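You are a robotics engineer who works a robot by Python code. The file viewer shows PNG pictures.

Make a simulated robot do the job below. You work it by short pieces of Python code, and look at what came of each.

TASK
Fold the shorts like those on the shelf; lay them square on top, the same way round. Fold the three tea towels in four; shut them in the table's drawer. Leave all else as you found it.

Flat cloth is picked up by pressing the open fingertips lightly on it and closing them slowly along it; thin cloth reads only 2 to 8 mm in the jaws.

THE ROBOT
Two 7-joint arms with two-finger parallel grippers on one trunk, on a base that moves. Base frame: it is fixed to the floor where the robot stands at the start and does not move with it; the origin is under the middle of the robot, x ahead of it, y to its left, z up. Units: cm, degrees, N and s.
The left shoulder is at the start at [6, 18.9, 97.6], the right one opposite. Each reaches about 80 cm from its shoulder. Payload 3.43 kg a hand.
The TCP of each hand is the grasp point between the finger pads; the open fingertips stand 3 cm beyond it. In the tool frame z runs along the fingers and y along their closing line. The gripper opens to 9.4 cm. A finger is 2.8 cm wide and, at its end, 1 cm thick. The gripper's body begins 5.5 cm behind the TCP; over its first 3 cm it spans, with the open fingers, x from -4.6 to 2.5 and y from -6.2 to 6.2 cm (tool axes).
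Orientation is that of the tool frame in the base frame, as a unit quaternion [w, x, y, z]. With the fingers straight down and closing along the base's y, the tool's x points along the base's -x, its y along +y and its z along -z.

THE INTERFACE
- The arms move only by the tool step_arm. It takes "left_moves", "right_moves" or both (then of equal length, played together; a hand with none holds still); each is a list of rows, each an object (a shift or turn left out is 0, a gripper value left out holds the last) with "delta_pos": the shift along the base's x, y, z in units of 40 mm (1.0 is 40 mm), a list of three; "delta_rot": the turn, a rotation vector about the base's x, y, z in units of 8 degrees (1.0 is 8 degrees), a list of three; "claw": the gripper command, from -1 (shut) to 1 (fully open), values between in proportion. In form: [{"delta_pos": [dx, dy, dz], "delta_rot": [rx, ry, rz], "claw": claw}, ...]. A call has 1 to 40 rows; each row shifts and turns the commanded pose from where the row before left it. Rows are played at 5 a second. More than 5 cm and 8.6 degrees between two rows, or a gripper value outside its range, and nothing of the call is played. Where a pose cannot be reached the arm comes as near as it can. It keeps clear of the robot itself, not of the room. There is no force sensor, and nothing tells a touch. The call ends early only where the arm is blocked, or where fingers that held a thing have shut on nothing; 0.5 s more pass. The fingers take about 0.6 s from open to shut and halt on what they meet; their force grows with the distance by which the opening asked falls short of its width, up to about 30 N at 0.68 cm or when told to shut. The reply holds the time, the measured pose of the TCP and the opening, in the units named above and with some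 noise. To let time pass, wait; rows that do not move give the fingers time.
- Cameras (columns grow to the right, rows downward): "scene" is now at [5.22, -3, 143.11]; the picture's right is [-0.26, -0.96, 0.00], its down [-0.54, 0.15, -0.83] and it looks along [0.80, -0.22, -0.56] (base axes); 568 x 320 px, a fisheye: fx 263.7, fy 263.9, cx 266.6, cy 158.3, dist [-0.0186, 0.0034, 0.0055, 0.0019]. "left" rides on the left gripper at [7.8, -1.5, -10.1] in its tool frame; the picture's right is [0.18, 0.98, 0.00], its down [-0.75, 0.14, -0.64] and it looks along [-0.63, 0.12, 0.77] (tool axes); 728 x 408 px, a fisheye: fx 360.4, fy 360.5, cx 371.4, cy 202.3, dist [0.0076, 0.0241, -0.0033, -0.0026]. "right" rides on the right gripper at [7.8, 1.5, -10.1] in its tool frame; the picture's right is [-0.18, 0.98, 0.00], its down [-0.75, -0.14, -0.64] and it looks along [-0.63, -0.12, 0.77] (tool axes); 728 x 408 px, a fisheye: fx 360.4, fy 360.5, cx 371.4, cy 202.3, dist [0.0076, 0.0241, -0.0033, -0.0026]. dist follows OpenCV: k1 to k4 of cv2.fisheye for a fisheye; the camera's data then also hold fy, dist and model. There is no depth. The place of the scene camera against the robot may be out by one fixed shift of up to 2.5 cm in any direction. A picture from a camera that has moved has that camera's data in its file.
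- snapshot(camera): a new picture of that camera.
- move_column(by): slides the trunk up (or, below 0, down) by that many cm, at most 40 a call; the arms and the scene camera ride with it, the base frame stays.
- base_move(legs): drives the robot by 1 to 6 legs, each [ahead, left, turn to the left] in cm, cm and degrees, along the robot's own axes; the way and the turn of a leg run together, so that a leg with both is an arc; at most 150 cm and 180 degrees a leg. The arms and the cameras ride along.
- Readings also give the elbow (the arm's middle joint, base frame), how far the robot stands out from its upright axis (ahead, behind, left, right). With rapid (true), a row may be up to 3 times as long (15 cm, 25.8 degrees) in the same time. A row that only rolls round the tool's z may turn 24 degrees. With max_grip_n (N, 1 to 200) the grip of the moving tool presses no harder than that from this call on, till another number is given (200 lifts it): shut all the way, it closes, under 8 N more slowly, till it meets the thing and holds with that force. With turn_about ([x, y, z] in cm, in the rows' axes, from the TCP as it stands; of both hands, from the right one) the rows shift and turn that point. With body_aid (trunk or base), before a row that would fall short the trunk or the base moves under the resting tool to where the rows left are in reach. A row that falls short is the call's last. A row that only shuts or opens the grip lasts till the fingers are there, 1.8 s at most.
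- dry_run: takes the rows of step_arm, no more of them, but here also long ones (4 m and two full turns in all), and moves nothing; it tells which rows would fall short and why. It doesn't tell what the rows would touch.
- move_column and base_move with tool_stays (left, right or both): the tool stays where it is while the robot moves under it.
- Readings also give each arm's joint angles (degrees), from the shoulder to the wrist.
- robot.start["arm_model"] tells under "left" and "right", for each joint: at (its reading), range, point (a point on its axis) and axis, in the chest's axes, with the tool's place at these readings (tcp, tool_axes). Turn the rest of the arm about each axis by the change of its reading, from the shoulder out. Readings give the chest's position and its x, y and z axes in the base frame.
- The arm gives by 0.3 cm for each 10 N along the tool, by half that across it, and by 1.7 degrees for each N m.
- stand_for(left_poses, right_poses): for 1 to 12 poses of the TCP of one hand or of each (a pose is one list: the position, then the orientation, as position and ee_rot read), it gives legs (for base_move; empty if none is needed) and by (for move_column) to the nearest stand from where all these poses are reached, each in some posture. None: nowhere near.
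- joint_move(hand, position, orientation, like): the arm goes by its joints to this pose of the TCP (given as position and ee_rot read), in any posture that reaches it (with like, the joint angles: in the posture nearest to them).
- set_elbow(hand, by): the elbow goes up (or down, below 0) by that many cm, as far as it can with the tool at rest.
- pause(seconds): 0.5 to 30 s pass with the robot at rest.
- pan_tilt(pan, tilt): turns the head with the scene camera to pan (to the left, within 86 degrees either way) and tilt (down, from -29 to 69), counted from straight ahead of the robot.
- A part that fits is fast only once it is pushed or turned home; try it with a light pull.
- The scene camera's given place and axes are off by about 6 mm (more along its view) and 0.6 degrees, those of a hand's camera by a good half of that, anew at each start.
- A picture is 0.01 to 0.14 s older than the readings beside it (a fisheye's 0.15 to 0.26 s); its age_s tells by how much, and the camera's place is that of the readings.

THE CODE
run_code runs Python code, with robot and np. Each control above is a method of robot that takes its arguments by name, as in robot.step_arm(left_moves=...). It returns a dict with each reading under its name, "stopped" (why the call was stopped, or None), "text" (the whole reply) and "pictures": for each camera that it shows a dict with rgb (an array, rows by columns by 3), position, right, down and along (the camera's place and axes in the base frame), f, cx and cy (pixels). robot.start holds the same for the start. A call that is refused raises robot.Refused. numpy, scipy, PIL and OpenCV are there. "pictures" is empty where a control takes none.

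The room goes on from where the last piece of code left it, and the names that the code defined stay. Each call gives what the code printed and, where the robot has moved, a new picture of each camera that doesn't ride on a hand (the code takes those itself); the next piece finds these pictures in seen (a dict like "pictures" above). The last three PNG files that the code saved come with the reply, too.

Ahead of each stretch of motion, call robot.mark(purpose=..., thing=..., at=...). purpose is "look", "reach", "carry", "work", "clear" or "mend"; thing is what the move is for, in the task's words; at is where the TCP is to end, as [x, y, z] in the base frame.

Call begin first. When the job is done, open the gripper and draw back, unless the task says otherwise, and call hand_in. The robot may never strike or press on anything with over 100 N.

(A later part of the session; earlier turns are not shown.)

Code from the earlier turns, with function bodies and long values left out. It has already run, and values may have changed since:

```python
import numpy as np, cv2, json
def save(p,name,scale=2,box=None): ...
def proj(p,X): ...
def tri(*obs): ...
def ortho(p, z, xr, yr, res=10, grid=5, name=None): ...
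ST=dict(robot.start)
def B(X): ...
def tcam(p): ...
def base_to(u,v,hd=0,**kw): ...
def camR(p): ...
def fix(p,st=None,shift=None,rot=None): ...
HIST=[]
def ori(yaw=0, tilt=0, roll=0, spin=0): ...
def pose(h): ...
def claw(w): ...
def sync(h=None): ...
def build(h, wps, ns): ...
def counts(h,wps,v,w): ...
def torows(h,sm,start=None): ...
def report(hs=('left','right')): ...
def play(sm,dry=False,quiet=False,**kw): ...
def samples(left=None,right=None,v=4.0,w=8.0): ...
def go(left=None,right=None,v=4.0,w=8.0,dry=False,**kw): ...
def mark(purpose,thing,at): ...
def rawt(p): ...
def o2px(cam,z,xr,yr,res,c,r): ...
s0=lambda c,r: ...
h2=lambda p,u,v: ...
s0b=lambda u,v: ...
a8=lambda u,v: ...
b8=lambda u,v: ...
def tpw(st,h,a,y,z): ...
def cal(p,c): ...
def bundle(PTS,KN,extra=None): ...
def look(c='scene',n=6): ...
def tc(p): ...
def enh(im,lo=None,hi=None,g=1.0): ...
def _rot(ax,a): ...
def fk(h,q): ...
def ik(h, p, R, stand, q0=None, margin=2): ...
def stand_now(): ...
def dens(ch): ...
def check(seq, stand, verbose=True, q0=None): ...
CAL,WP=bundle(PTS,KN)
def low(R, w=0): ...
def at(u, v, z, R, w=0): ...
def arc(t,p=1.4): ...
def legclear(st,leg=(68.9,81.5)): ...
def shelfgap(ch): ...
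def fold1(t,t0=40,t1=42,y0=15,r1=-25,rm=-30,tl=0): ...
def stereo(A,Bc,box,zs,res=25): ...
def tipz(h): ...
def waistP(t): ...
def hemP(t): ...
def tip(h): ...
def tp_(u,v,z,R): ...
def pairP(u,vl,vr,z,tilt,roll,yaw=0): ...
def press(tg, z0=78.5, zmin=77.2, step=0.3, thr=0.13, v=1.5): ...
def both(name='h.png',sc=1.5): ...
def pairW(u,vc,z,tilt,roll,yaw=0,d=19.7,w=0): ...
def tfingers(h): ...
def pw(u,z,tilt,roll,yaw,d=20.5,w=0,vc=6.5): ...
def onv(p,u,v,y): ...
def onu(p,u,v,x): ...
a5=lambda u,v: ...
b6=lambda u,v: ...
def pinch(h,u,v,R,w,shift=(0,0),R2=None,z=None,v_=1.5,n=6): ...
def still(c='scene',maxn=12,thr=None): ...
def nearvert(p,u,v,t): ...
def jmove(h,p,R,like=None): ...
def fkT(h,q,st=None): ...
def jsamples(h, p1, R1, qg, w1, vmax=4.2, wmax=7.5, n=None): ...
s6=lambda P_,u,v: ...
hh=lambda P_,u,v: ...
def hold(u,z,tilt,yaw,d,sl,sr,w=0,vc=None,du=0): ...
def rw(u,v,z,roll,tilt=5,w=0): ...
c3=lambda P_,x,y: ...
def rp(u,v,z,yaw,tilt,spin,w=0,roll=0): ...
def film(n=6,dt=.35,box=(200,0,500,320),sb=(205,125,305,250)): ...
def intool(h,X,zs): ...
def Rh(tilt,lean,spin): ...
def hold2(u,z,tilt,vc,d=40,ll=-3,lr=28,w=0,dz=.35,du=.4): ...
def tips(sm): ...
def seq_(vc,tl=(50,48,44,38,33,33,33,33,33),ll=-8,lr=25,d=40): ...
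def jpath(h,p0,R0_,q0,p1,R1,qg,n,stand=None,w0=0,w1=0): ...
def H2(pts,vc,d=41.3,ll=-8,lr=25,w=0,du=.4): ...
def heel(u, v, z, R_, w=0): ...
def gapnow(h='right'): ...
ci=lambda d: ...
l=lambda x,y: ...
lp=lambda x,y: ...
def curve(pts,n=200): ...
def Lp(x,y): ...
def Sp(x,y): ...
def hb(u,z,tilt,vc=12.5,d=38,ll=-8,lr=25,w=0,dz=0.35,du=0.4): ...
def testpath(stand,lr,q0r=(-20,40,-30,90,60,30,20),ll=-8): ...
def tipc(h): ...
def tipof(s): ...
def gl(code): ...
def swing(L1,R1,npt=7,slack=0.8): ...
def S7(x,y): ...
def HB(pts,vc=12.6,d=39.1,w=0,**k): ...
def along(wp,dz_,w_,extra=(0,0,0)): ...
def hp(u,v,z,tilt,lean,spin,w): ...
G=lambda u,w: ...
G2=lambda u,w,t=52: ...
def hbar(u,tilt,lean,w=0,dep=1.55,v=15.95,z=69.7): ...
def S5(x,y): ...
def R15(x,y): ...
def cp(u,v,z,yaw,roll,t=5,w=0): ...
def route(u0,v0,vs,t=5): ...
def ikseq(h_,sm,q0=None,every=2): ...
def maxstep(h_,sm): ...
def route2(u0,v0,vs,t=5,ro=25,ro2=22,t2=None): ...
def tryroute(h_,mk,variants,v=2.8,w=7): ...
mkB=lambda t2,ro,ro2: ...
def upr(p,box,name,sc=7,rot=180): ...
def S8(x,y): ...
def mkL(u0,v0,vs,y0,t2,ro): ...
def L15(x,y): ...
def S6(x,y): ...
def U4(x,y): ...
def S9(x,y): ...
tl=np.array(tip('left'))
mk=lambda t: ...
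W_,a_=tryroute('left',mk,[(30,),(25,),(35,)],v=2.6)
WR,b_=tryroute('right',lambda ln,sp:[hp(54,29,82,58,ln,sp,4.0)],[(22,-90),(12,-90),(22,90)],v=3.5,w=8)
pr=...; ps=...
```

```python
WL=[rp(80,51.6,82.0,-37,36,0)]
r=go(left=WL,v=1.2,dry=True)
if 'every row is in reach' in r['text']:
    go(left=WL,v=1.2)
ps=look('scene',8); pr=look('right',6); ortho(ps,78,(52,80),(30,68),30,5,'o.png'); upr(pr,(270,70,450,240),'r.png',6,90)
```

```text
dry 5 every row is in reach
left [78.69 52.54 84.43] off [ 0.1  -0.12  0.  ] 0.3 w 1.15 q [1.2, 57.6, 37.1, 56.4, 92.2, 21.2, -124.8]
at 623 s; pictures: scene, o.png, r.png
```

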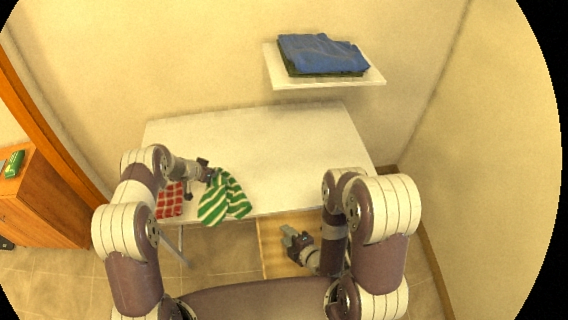

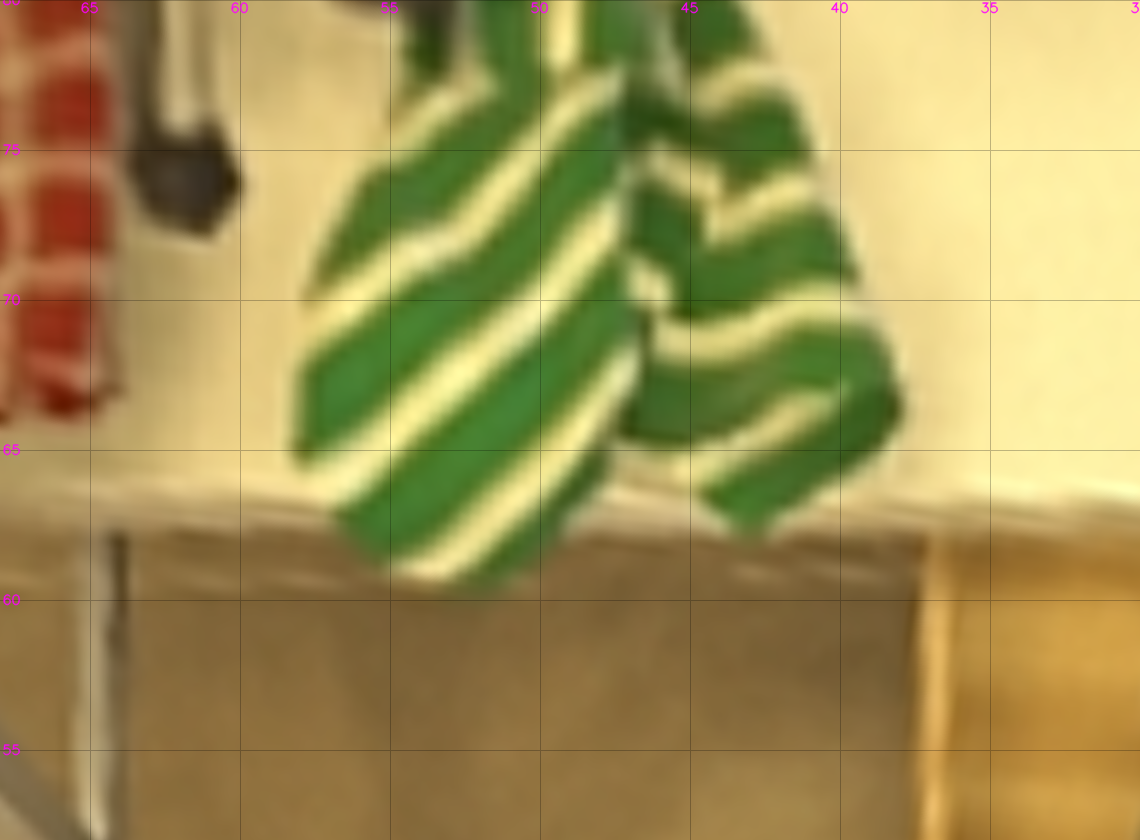

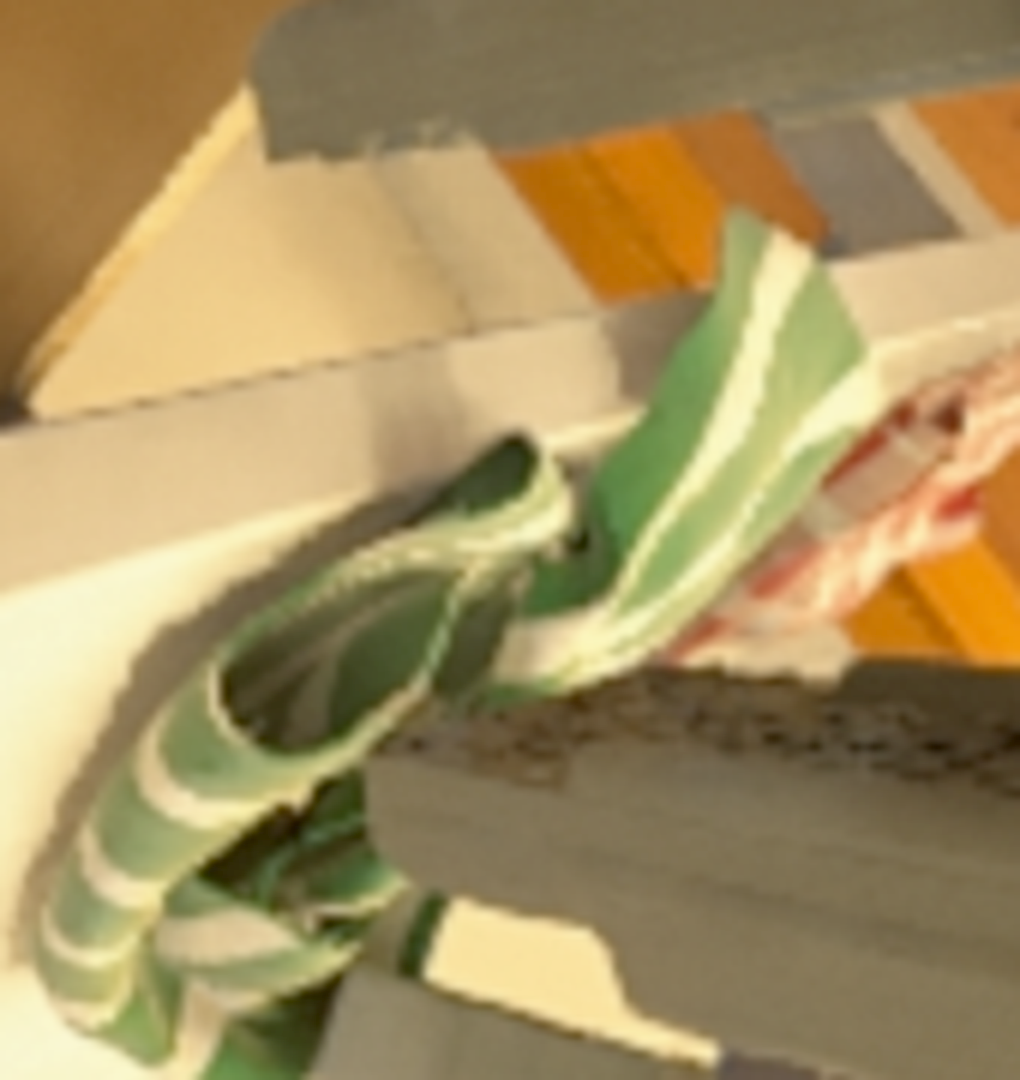

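```python
mark('reach','corner of the green tea towel',(64.5,43,78.5))
Rb=Rh(2,6,-90)
preR=(at(62.7,42.6,85,Rb,5.0),Rb,5.0)
print(np.round(Rb.as_matrix(),2))
r=go(right=[preR],dry=True)
qg,er,_=ik('right',preR[0],preR[1],stand_now(),np.array([-30,60,0,90,-20,25,-50.])); print(np.round(qg),er)
if 'every row is in reach' in r['text']: print(ikseq('right',samples(right=[preR])['right']))
sm=jsamples('right',preR[0],preR[1],qg,5.0); print([np.round(tipof(s_),0).astype(int).tolist() for s_ in sm],maxstep('right',sm))
```

```text
[[ 0.   -1.    0.03]
 [-0.99  0.    0.1 ]
 [-0.1  -0.03 -0.99]]
dry 8 every row is in reach
[-27.  59.   2.  97.  14.  18. -77.] 0.004601286194035552
[([-6, 37, 78, 90, -15, -77, -83], 0.0), ([-18, 30, 65, 97, -6, -51, -73], 0.0), ([-23, 30, 52, 94, -6, -22, -65], 0.0), ([-26, 64, -12, 116, -102, -3, 37], 0.0), ([-26, 66, -12, 105, -162, -17, 99], 0.3)]
right q [-27.  59.   2.  97.  14.  18. -77.] rows 9
[[57, 29, 80], [59, 29, 78], [62, 29, 78], [64, 30, 77], [65, 31, 78], [66, 34, 79], [65, 36, 81], [64, 40, 83], [63, 43, 85]] (np.float64(3.9), np.float64(6.9))
at 623 s; pictures: scene
```

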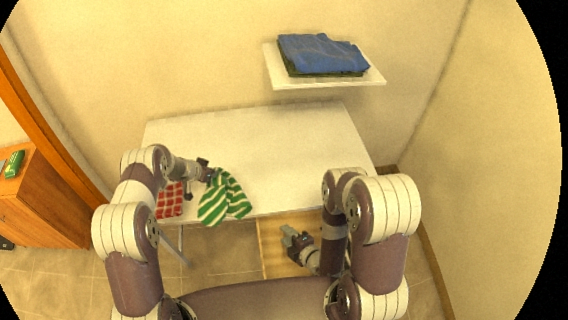

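```python
def bump(sm,b): 
    N_=len(sm); return [(s_[0]+np.array(b)*np.sin(np.pi*(i+1)/N_),s_[1],s_[2]) for i,s_ in enumerate(sm)]
sm=bump(jsamples('right',preR[0],preR[1],qg,5.0,n=11),(-4.5,2,6.5)); print([np.round(tipof(s_),0).astype(int).tolist() for s_ in sm],maxstep('right',sm))
r=play({'right':sm},dry=True)
if 'every row is in reach' in r['text']:
    play({'right':sm})
    pr=look('right',6); save(pr,'r.png',2); ortho(pr,78.3,(54,76),(32,62),40,2,'o.png')
```

```text
right q [-27.  59.   2.  97.  14.  18. -77.] rows 11
[[55, 29, 82], [56, 30, 82], [57, 30, 83], [58, 31, 83], [60, 32, 84], [61, 33, 84], [62, 35, 85], [62, 37, 85], [63, 39, 85], [63, 41, 85], [63, 43, 85]] (np.float64(2.2), np.float64(5.7))
dry 11 every row is in reach
right [62.67 42.28 88.21] off [ 0.07 -0.01 -0.04] 0.3 w 4.93 q [-26.6, 62.8, -6.5, 102.2, 15.5, 17.6, -78.0]
at 627 s; pictures: scene, r.png, o.png
```

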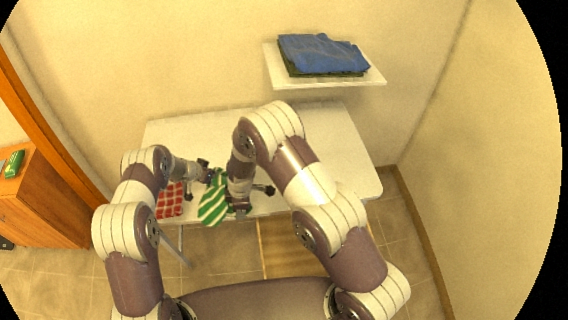

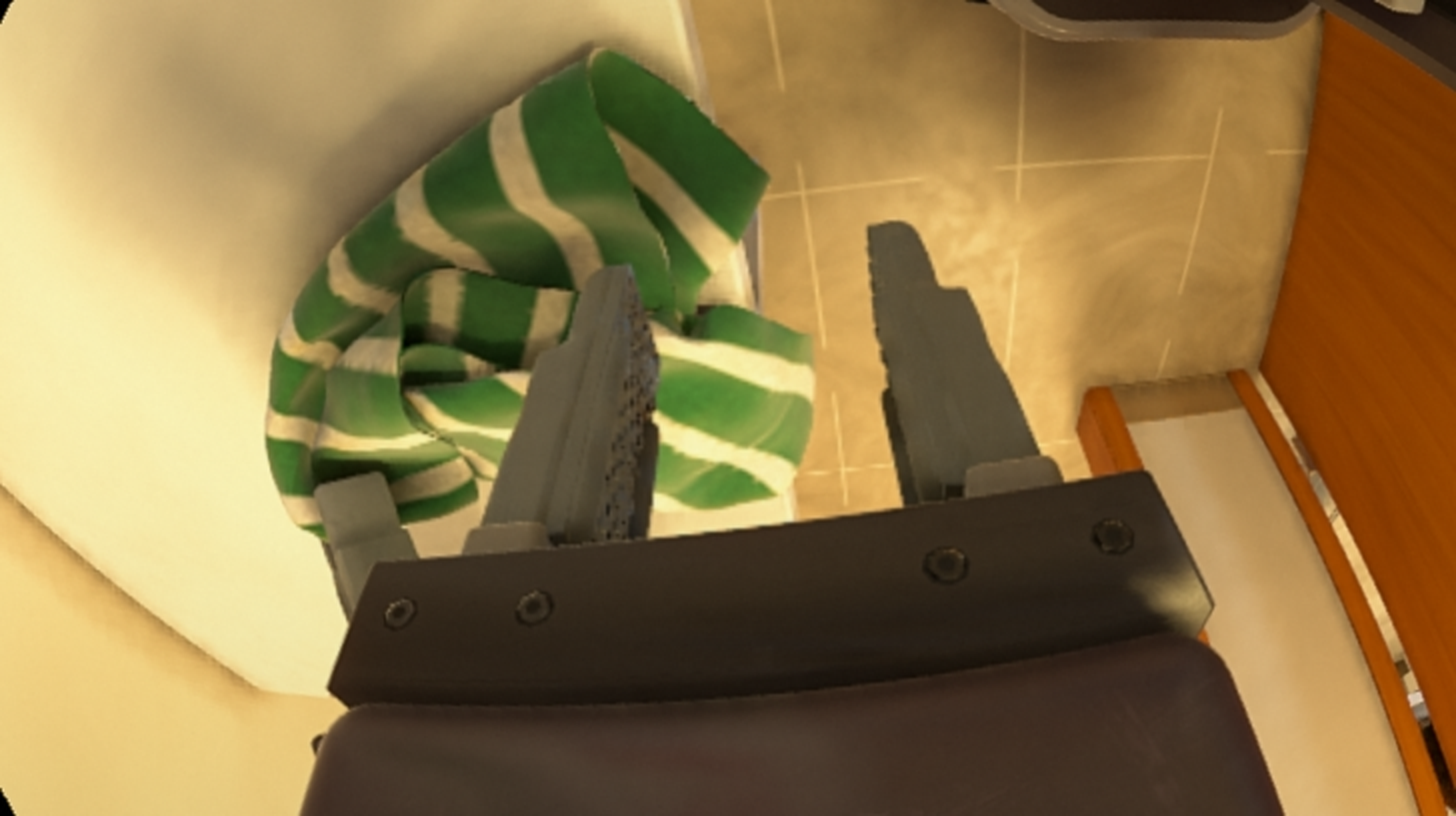

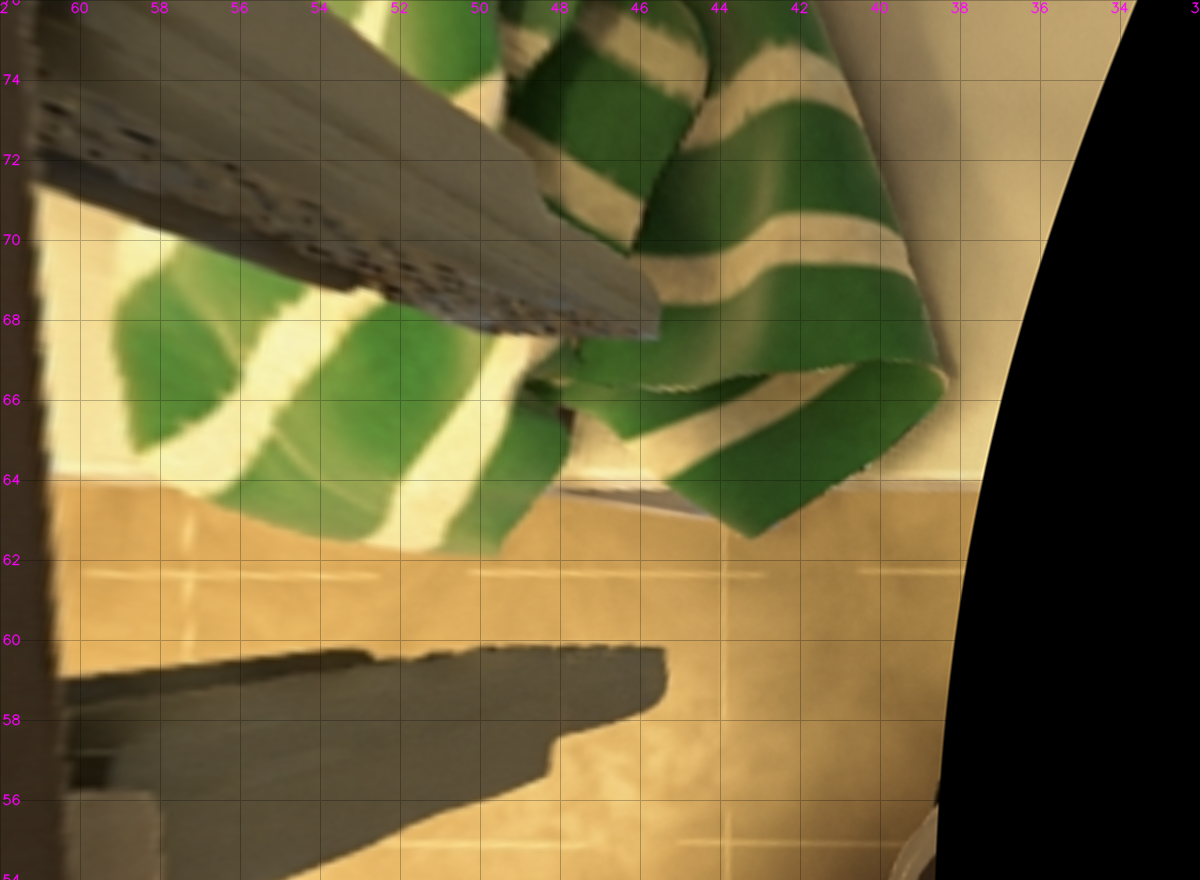

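```python
Rb=Rh(0.5,2,-90)
zz=press({'right':(63.25,43.0,Rb,4.8)},z0=78.8,zmin=77.7,thr=0.2)
pr=look('right',2); save(pr,'a.png',1.5)
PW=pinch('right',63.25,43.0,Rb,4.8,shift=(2.0,0),z=zz['right']+0.05)
go(right=PW[1:])
pr=look('right',3); save(pr,'r.png',2)
```

```text
right 78.8 78.72 [ 0.08  0.04 -0.09] | 
right 78.5 78.49 [ 0.11 -0.03  0.  ] | 
right 78.2 78.43 [ 0.11 -0.02  0.25] | 
right [65.28 42.93 81.63] off [0.05 0.04 0.32] 0.2 w 0.28 q [-27.1, 77.2, -7.5, 85.1, 4.0, 24.1, -66.6]
at 631 s; pictures: scene, a.png, r.png
```

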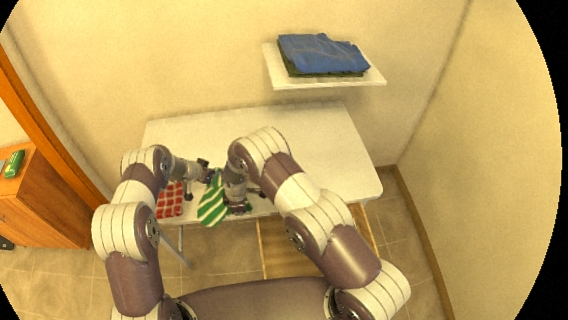

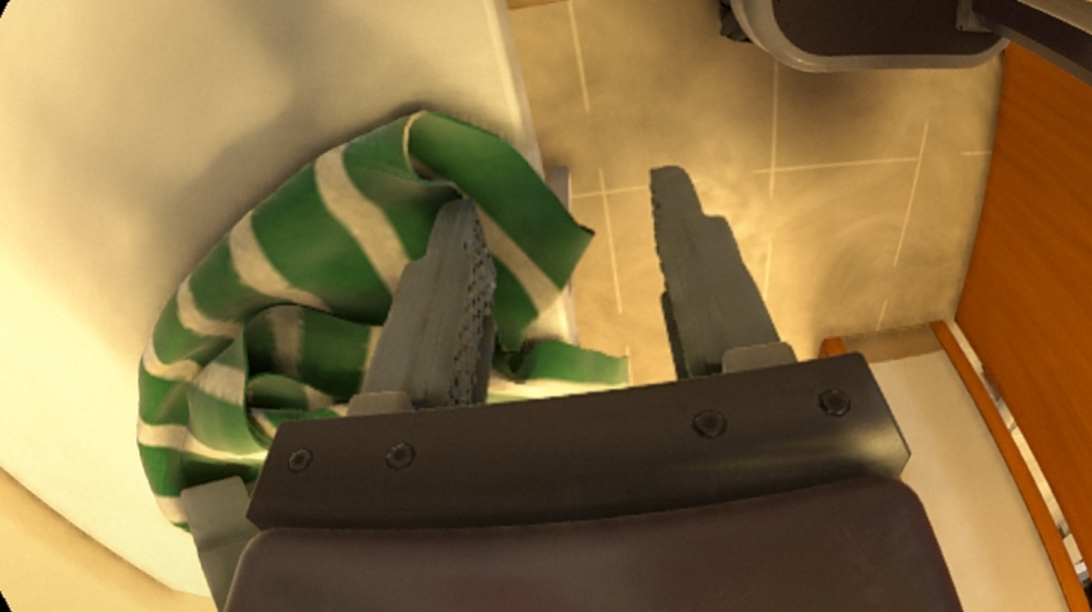

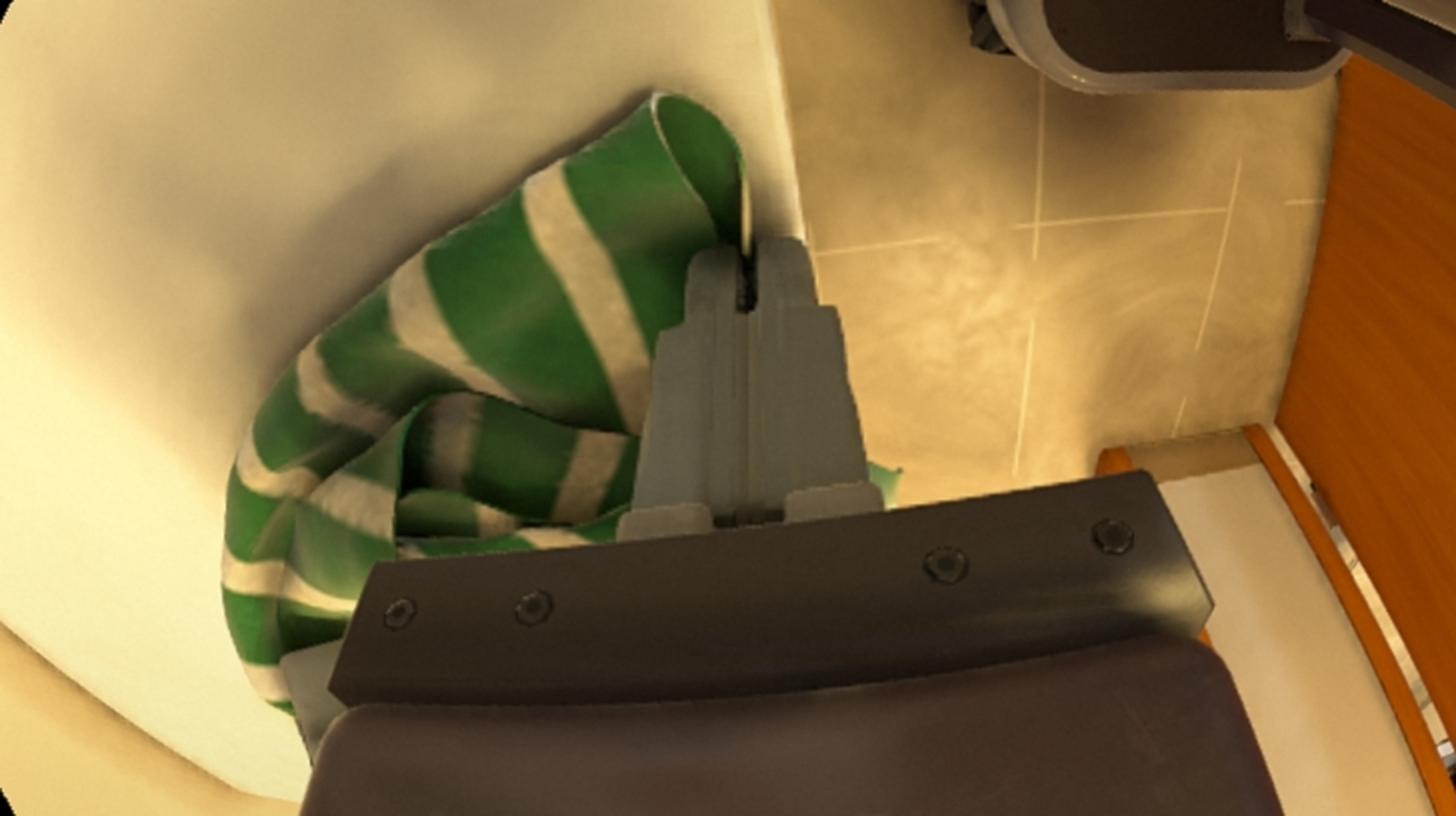

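```python
prB=[tcam(cal(e,CAL)) for e in HIST if e['cam']=='right' and 624<e['st']['clock']<627.5][-1]
ps623=[tcam(cal(e,CAL)) for e in HIST if e['cam']=='scene' and 620<e['st']['clock']<624][-1]
pr623=[tcam(cal(e,CAL)) for e in HIST if e['cam']=='right' and 620<e['st']['clock']<624][-1]
print('corner',tri(hh(prB,812,336),hh(pr623,830,391)))
mark('reach','other corner of the green tea towel',(62,52,76.5))
WR=[hp(65,41.5,80.5,6,8,-90,0),hp(64.5,37.5,82,18,20,-90,0)]
r=go(right=WR,v=1.8,dry=True)
if 'every row is in reach' in r['text']: go(right=WR,v=1.8)
c_=rp(80,51.6,82.0,-37,36,0,4.0)
w1=along(c_,-5,4.0,(0,0,6))
s1=samples(left=[c_+(1.0,3),w1],v=3)['left']; q1=ikseq('left',s1)[-1][0]
preL=hp(55,53,80,62,-5,90,5.0)
s2=jpath('left',w1[0],w1[1],np.array(q1,float),preL[0],preL[1],np.array([5,70,40,80,-10,-85,-85.]),15,w0=4,w1=5)
s2=bump(s2,(-2,0,7)); smL=list(s1)+list(s2)
print([np.round(tipof(s_),0).astype(int).tolist() for s_ in smL],maxstep('left',smL))
r=play({'left':smL},dry=True)
```

```text
corner (array([62.21, 52.26, 75.28]), [0.01, 0.01])
dry 5 every row is in reach
right [63.79 36.4  84.7 ] off [ 0.16 -0.07  0.02] 0.4 w 0.24 q [-13.8, 25.4, 76.5, 56.8, 94.6, 15.3, -170.8]
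left [   4.   38.   37.   74.   86.   23. -121.] [ -20.   67.   57.   96.   13. -101.  -78.] 0.0
[[80, 52, 82], [80, 52, 82], [80, 52, 82], [79, 52, 85], [79, 52, 87], [78, 53, 90], [78, 53, 92], [74, 55, 89], [71, 57, 87], [68, 59, 85], [65, 61, 84], [63, 62, 84], [62, 64, 84], [60, 65, 84], [60, 65, 84], [59, 64, 83], [59, 63, 83], [59, 62, 82], [58, 60, 82], [58, 58, 81], [56, 55, 80], [55, 53, 80]] (np.float64(4.5), np.float64(9.6))
dry 22 every row is in reach
at 633 s; pictures: scene
```

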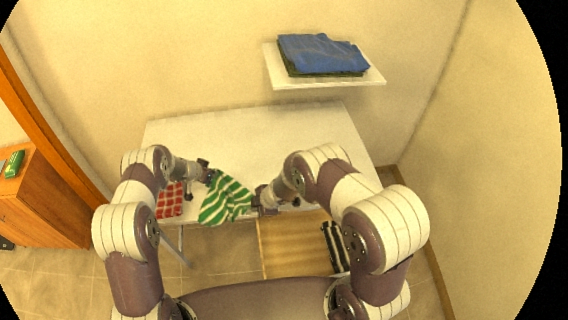

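```python
s2=jpath('left',w1[0],w1[1],np.array(q1,float),preL[0],preL[1],np.array([5,70,40,80,-10,-85,-85.]),18,w0=4,w1=5)
s2=bump(s2,(-2,-3,10)); smL=list(s1)+list(s2); print(maxstep('left',smL))
def camlow(sm): return [np.round(s_[0]+s_[1].as_matrix()@np.array([7.8,0,-10.1]),0).astype(int).tolist() for s_ in sm[::2]]
print(camlow(smL))
r=play({'left':smL},dry=True)
if 'every row is in reach' in r['text'] and maxstep('left',smL)[1]<8.5:
    play({'left':smL})
    pl=look('left',6); pr=look('right',4); ps=look('scene'); save(pl,'l.png',2); save(pr,'r.png',2); ortho(ps,78,(50,95),(25,80),20,5,'o.png')
```

```text
left [   4.   38.   37.   74.   86.   23. -121.] [ -20.   67.   57.   96.   13. -101.  -78.] 0.0
(np.float64(3.3), np.float64(8.0))
[[69, 60, 88], [69, 60, 88], [68, 61, 93], [66, 62, 98], [62, 62, 98], [58, 62, 98], [54, 62, 99], [52, 62, 99], [50, 63, 98], [48, 63, 96], [47, 62, 93], [46, 62, 90], [44, 62, 86]]
dry 25 every row is in reach
left [52.41 53.13 81.4 ] off [ 0.04 -0.14 -0.  ] 0.2 w 4.87 q [-20.6, 56.1, 72.7, 85.2, 13.2, -95.2, -79.2]
at 640 s; pictures: scene, l.png, r.png, o.png
```

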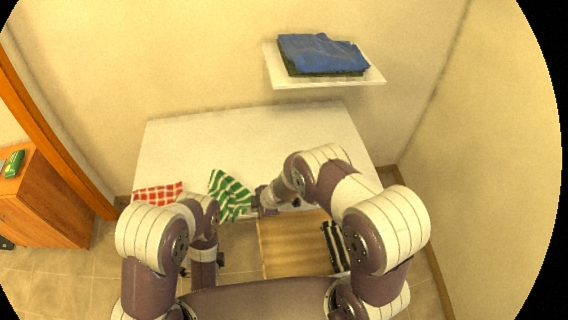

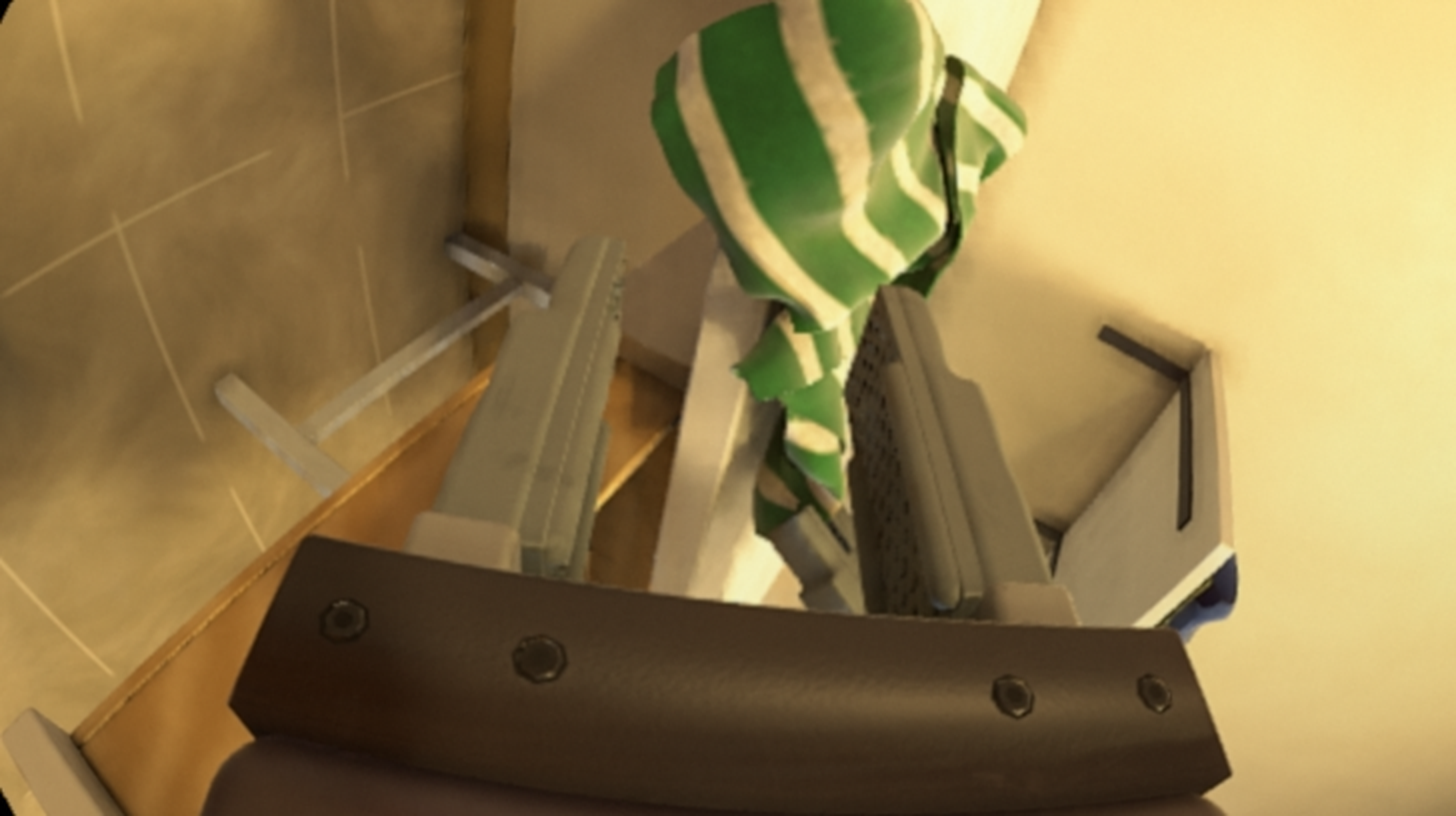

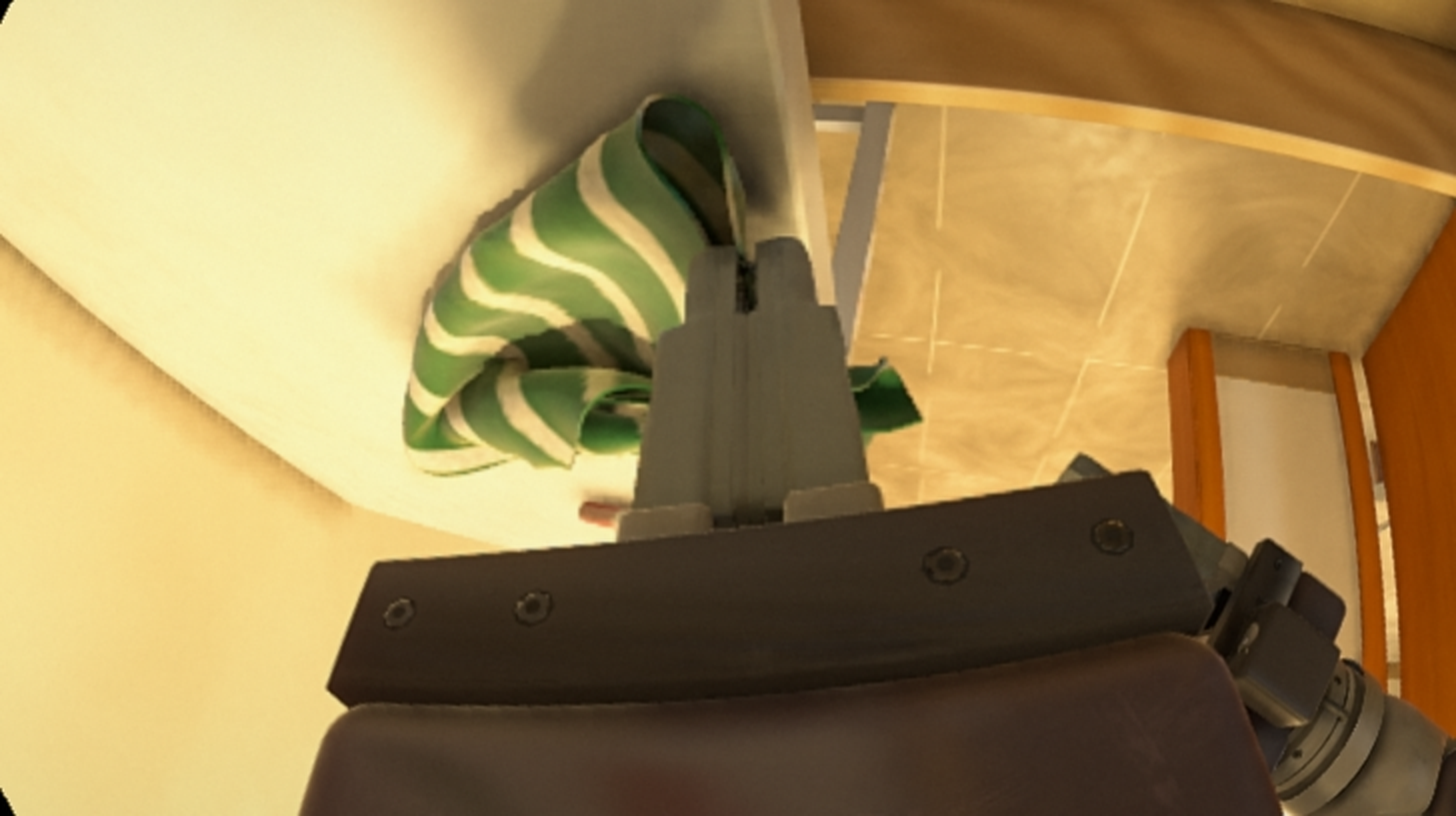

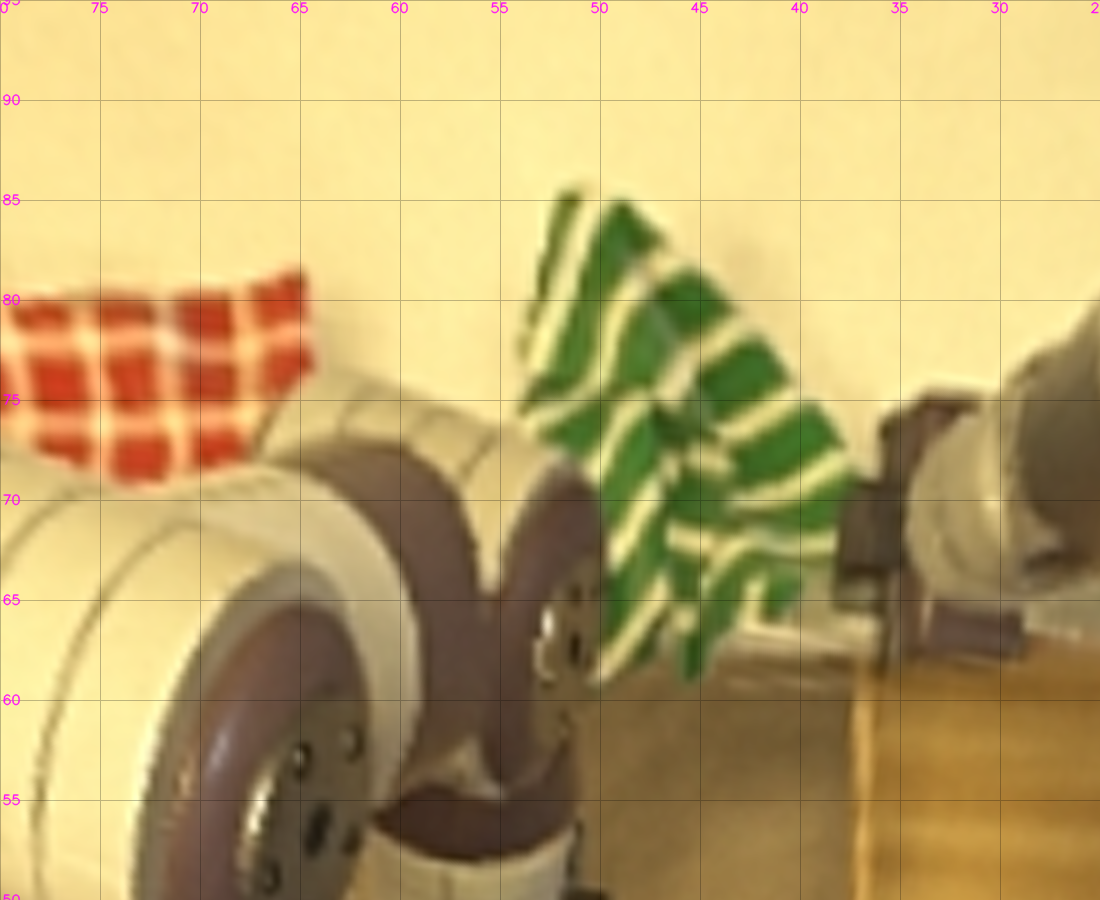

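```python
for a_ in [(658,72),(652,110),(735,368)]:
    for b_ in [(920,420),(885,358)]:
        X,e_=tri(hh(pl,*a_),hh(pr,*b_)); print(a_,b_,np.round(X,1),e_)
print(np.round(np.array(proj(pl,np.array([61.6,52.3,75.0])))*2))
for px in [(658,72),(652,110),(690,35),(745,290),(780,0)]:
    print(px,[np.round(onu(*hh(pl,*px),u_),1).tolist() for u_ in (60.5,61.5,62.5)])
upr(pl,(250,0,530,280),'l.png',4,90)
```

```text
(658, 72) (920, 420) [61.1 55.1 74.2] [0.7, 0.7]
(658, 72) (885, 358) [63.4 53.8 72.2] [0.25, 0.25]
(652, 110) (920, 420) [60.9 54.1 74.5] [0.91, 0.91]
(652, 110) (885, 358) [63.1 52.8 72.6] [0.52, 0.52]
(735, 368) (920, 420) [60.7 46.8 78.6] [0.74, 0.74]
(735, 368) (885, 358) [62.3 45.  77.7] [0.44, 0.44]
[703. 157.]
(658, 72) [[60.5, 54.9, 73.7], [61.5, 54.5, 73.1], [62.5, 54.0, 72.5]]
(652, 110) [[60.5, 53.7, 73.7], [61.5, 53.2, 73.1], [62.5, 52.7, 72.4]]
(690, 35) [[60.5, 56.2, 74.6], [61.5, 55.9, 74.0], [62.5, 55.5, 73.4]]
(745, 290) [[60.5, 49.3, 77.7], [61.5, 48.6, 77.3], [62.5, 47.8, 76.9]]
(780, 0) [[60.5, 57.8, 76.8], [61.5, 57.6, 76.4], [62.5, 57.3, 76.0]]
at 640 s; pictures: l.png
```

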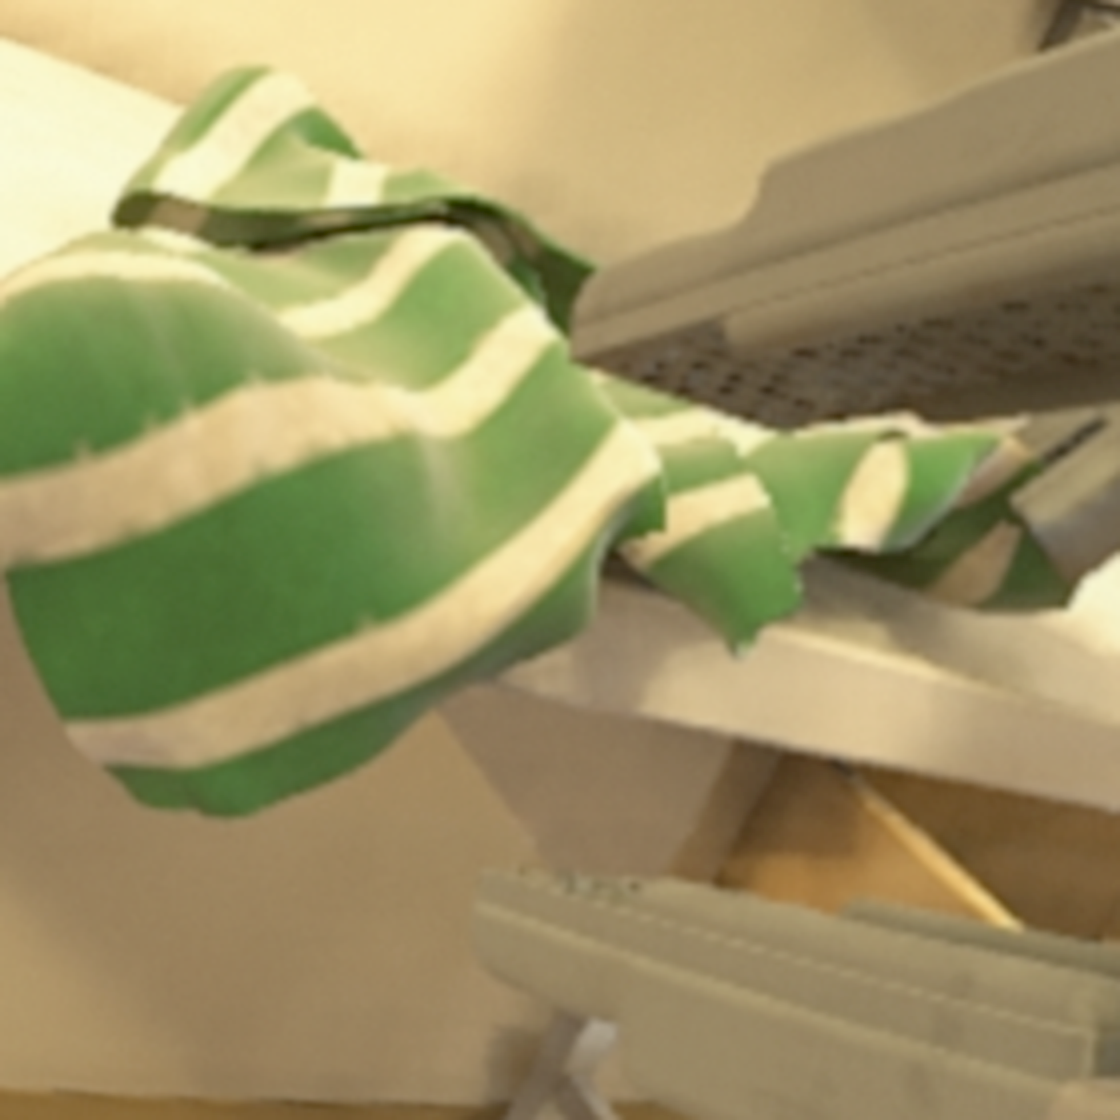

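```python
Rl_b=Rh(1,-2,90)
preL=(at(61.7,55.2,84,Rl_b,5.4),Rl_b,5.4)
qg,er,_=ik('left',preL[0],preL[1],stand_now(),np.array([-5,60,0,100,0,20,-85.])); print(np.round(qg),er)
sm=jsamples('left',preL[0],preL[1],qg,5.4,n=11)
sm=bump(sm,(-5,0,7)); print([np.round(tipof(s_),0).astype(int).tolist() for s_ in sm],maxstep('left',sm))
r=play({'left':sm},dry=True)
if 'every row is in reach' in r['text'] and min(tipof(s_)[2]-(0 if tipof(s_)[0]>57 else -20) for s_ in sm)>81.5:
    play({'left':sm})
    pl=look('left',6); save(pl,'l.png',2); ortho(pl,78.3,(54,76),(40,66),40,2,'o.png')
```

```text
[ -4.  56.   4. 109.  10.  11. -95.] 0.01911352571264542
left q [ -4.  56.   4. 109.  10.  11. -95.] rows 11
[[55, 53, 80], [56, 53, 81], [56, 53, 82], [57, 53, 82], [57, 54, 83], [58, 54, 83], [58, 54, 84], [59, 54, 84], [60, 54, 84], [61, 55, 84], [62, 55, 84]] (np.float64(1.2), np.float64(5.6))
dry 11 every row is in reach
left [61.66 55.26 87.05] off [ 0.02 -0.05 -0.06] 0.3 w 5.46 q [-4.3, 47.7, 18.7, 100.1, 9.2, 12.5, -94.8]
at 642 s; pictures: scene, l.png, o.png
```

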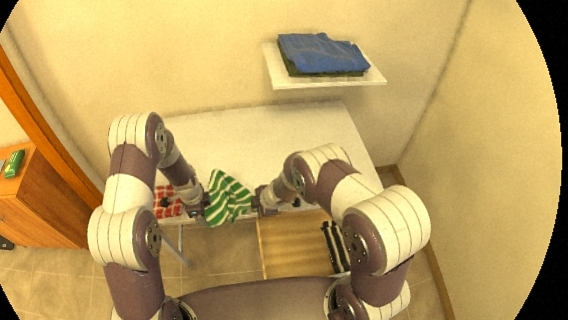

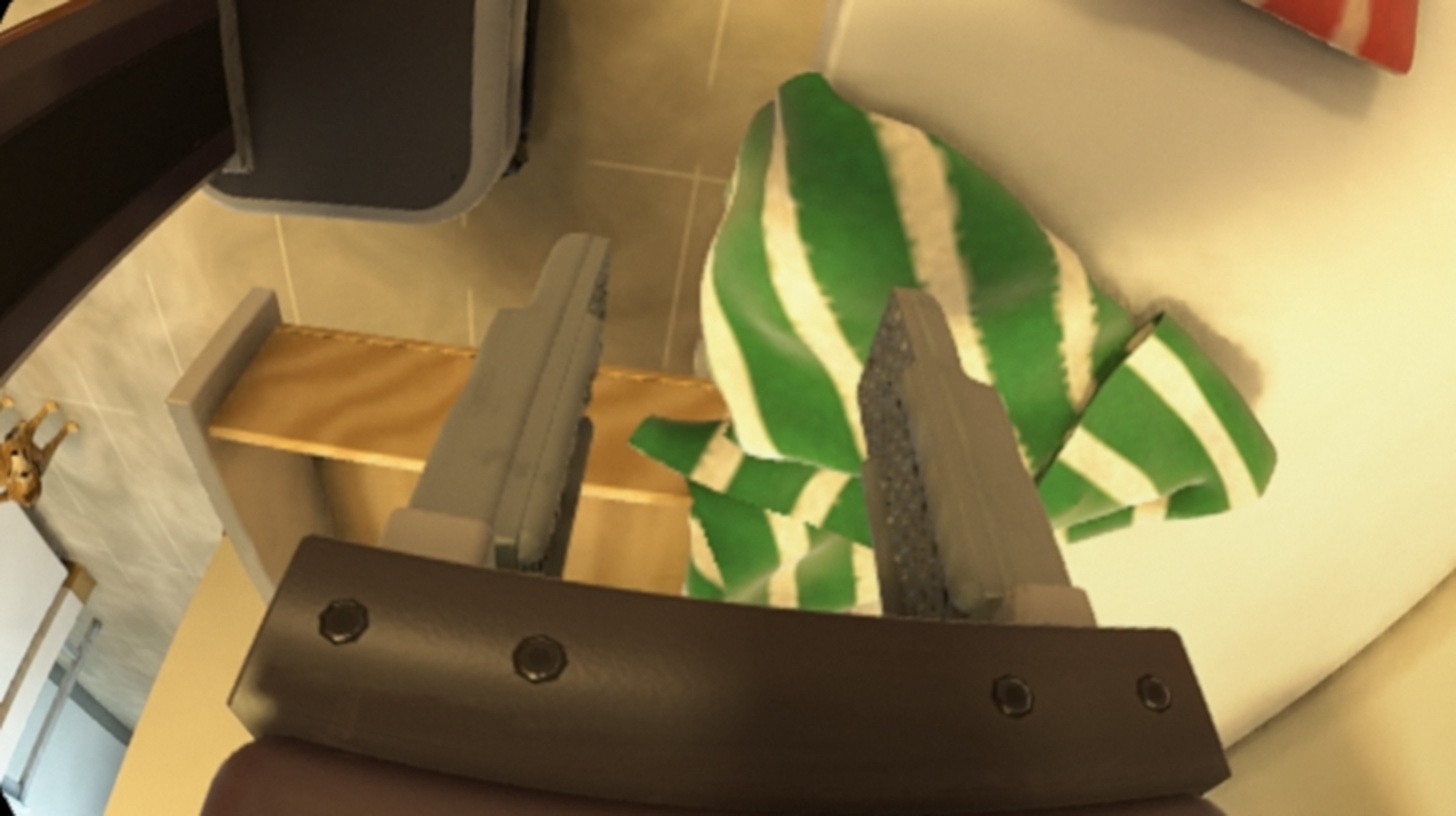

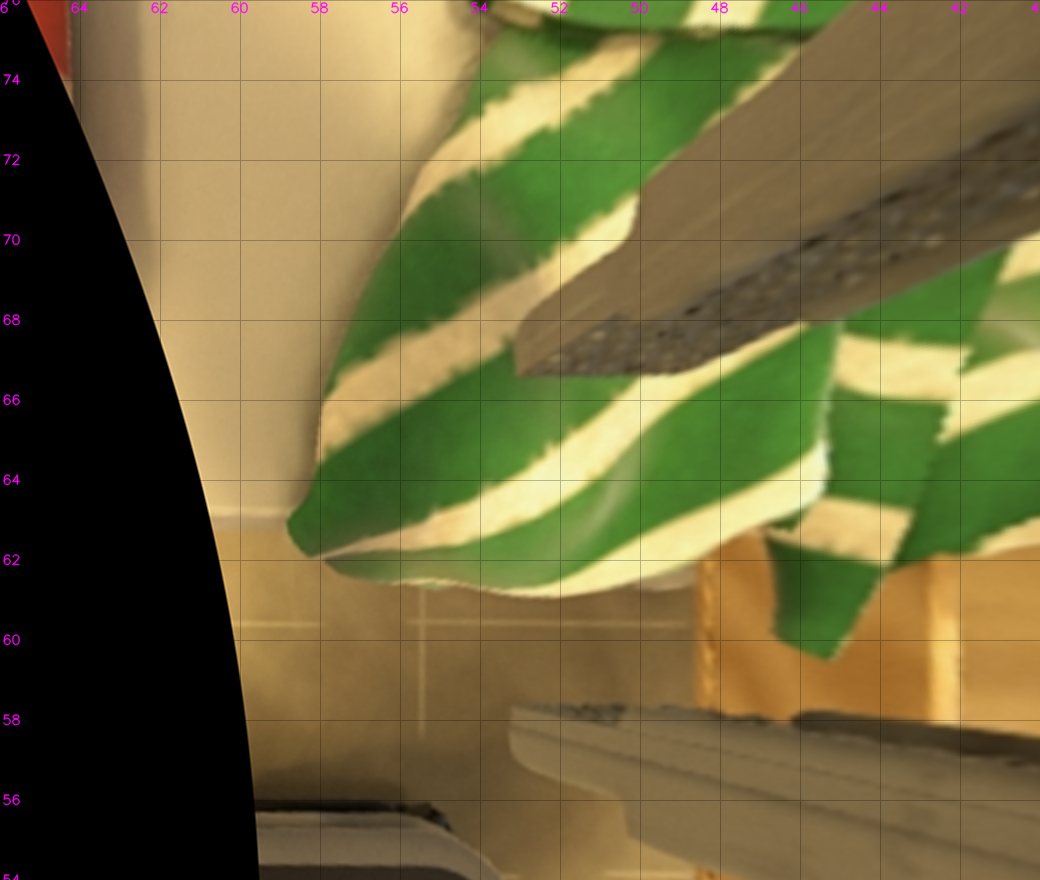

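```python
Rl_b=Rh(0,-2,90)
zz=press({'left':(59.9,55.0,Rl_b,9.0)},z0=78.6,zmin=77.0,thr=0.15)
z_=zz['left']+0.05
go(left=[(at(66.2,55.0,z_,Rl_b,9.0),Rl_b,9.0)],v=1.2)
pl=look('left',4); save(pl,'l.png',2); ortho(pl,78.2,(54,76),(40,66),40,2,'o.png')
```

```text
left 78.6 78.54 [ 0.05 -0.08 -0.06] | 
left 78.3 78.22 [ 0.02 -0.1  -0.07] | 
left 78.0 77.96 [ 0.03 -0.1  -0.03] | 
left 77.7 77.8 [ 0.03 -0.12  0.13] | 
left 77.4 77.71 [ 0.03 -0.12  0.39] | 
left [66.18 54.96 80.8 ] off [-0.02 -0.15  0.3 ] 0.7 w 8.93 q [-4.3, 63.3, 15.7, 83.1, 6.3, 17.2, -91.7]
at 647 s; pictures: scene, l.png, o.png
```

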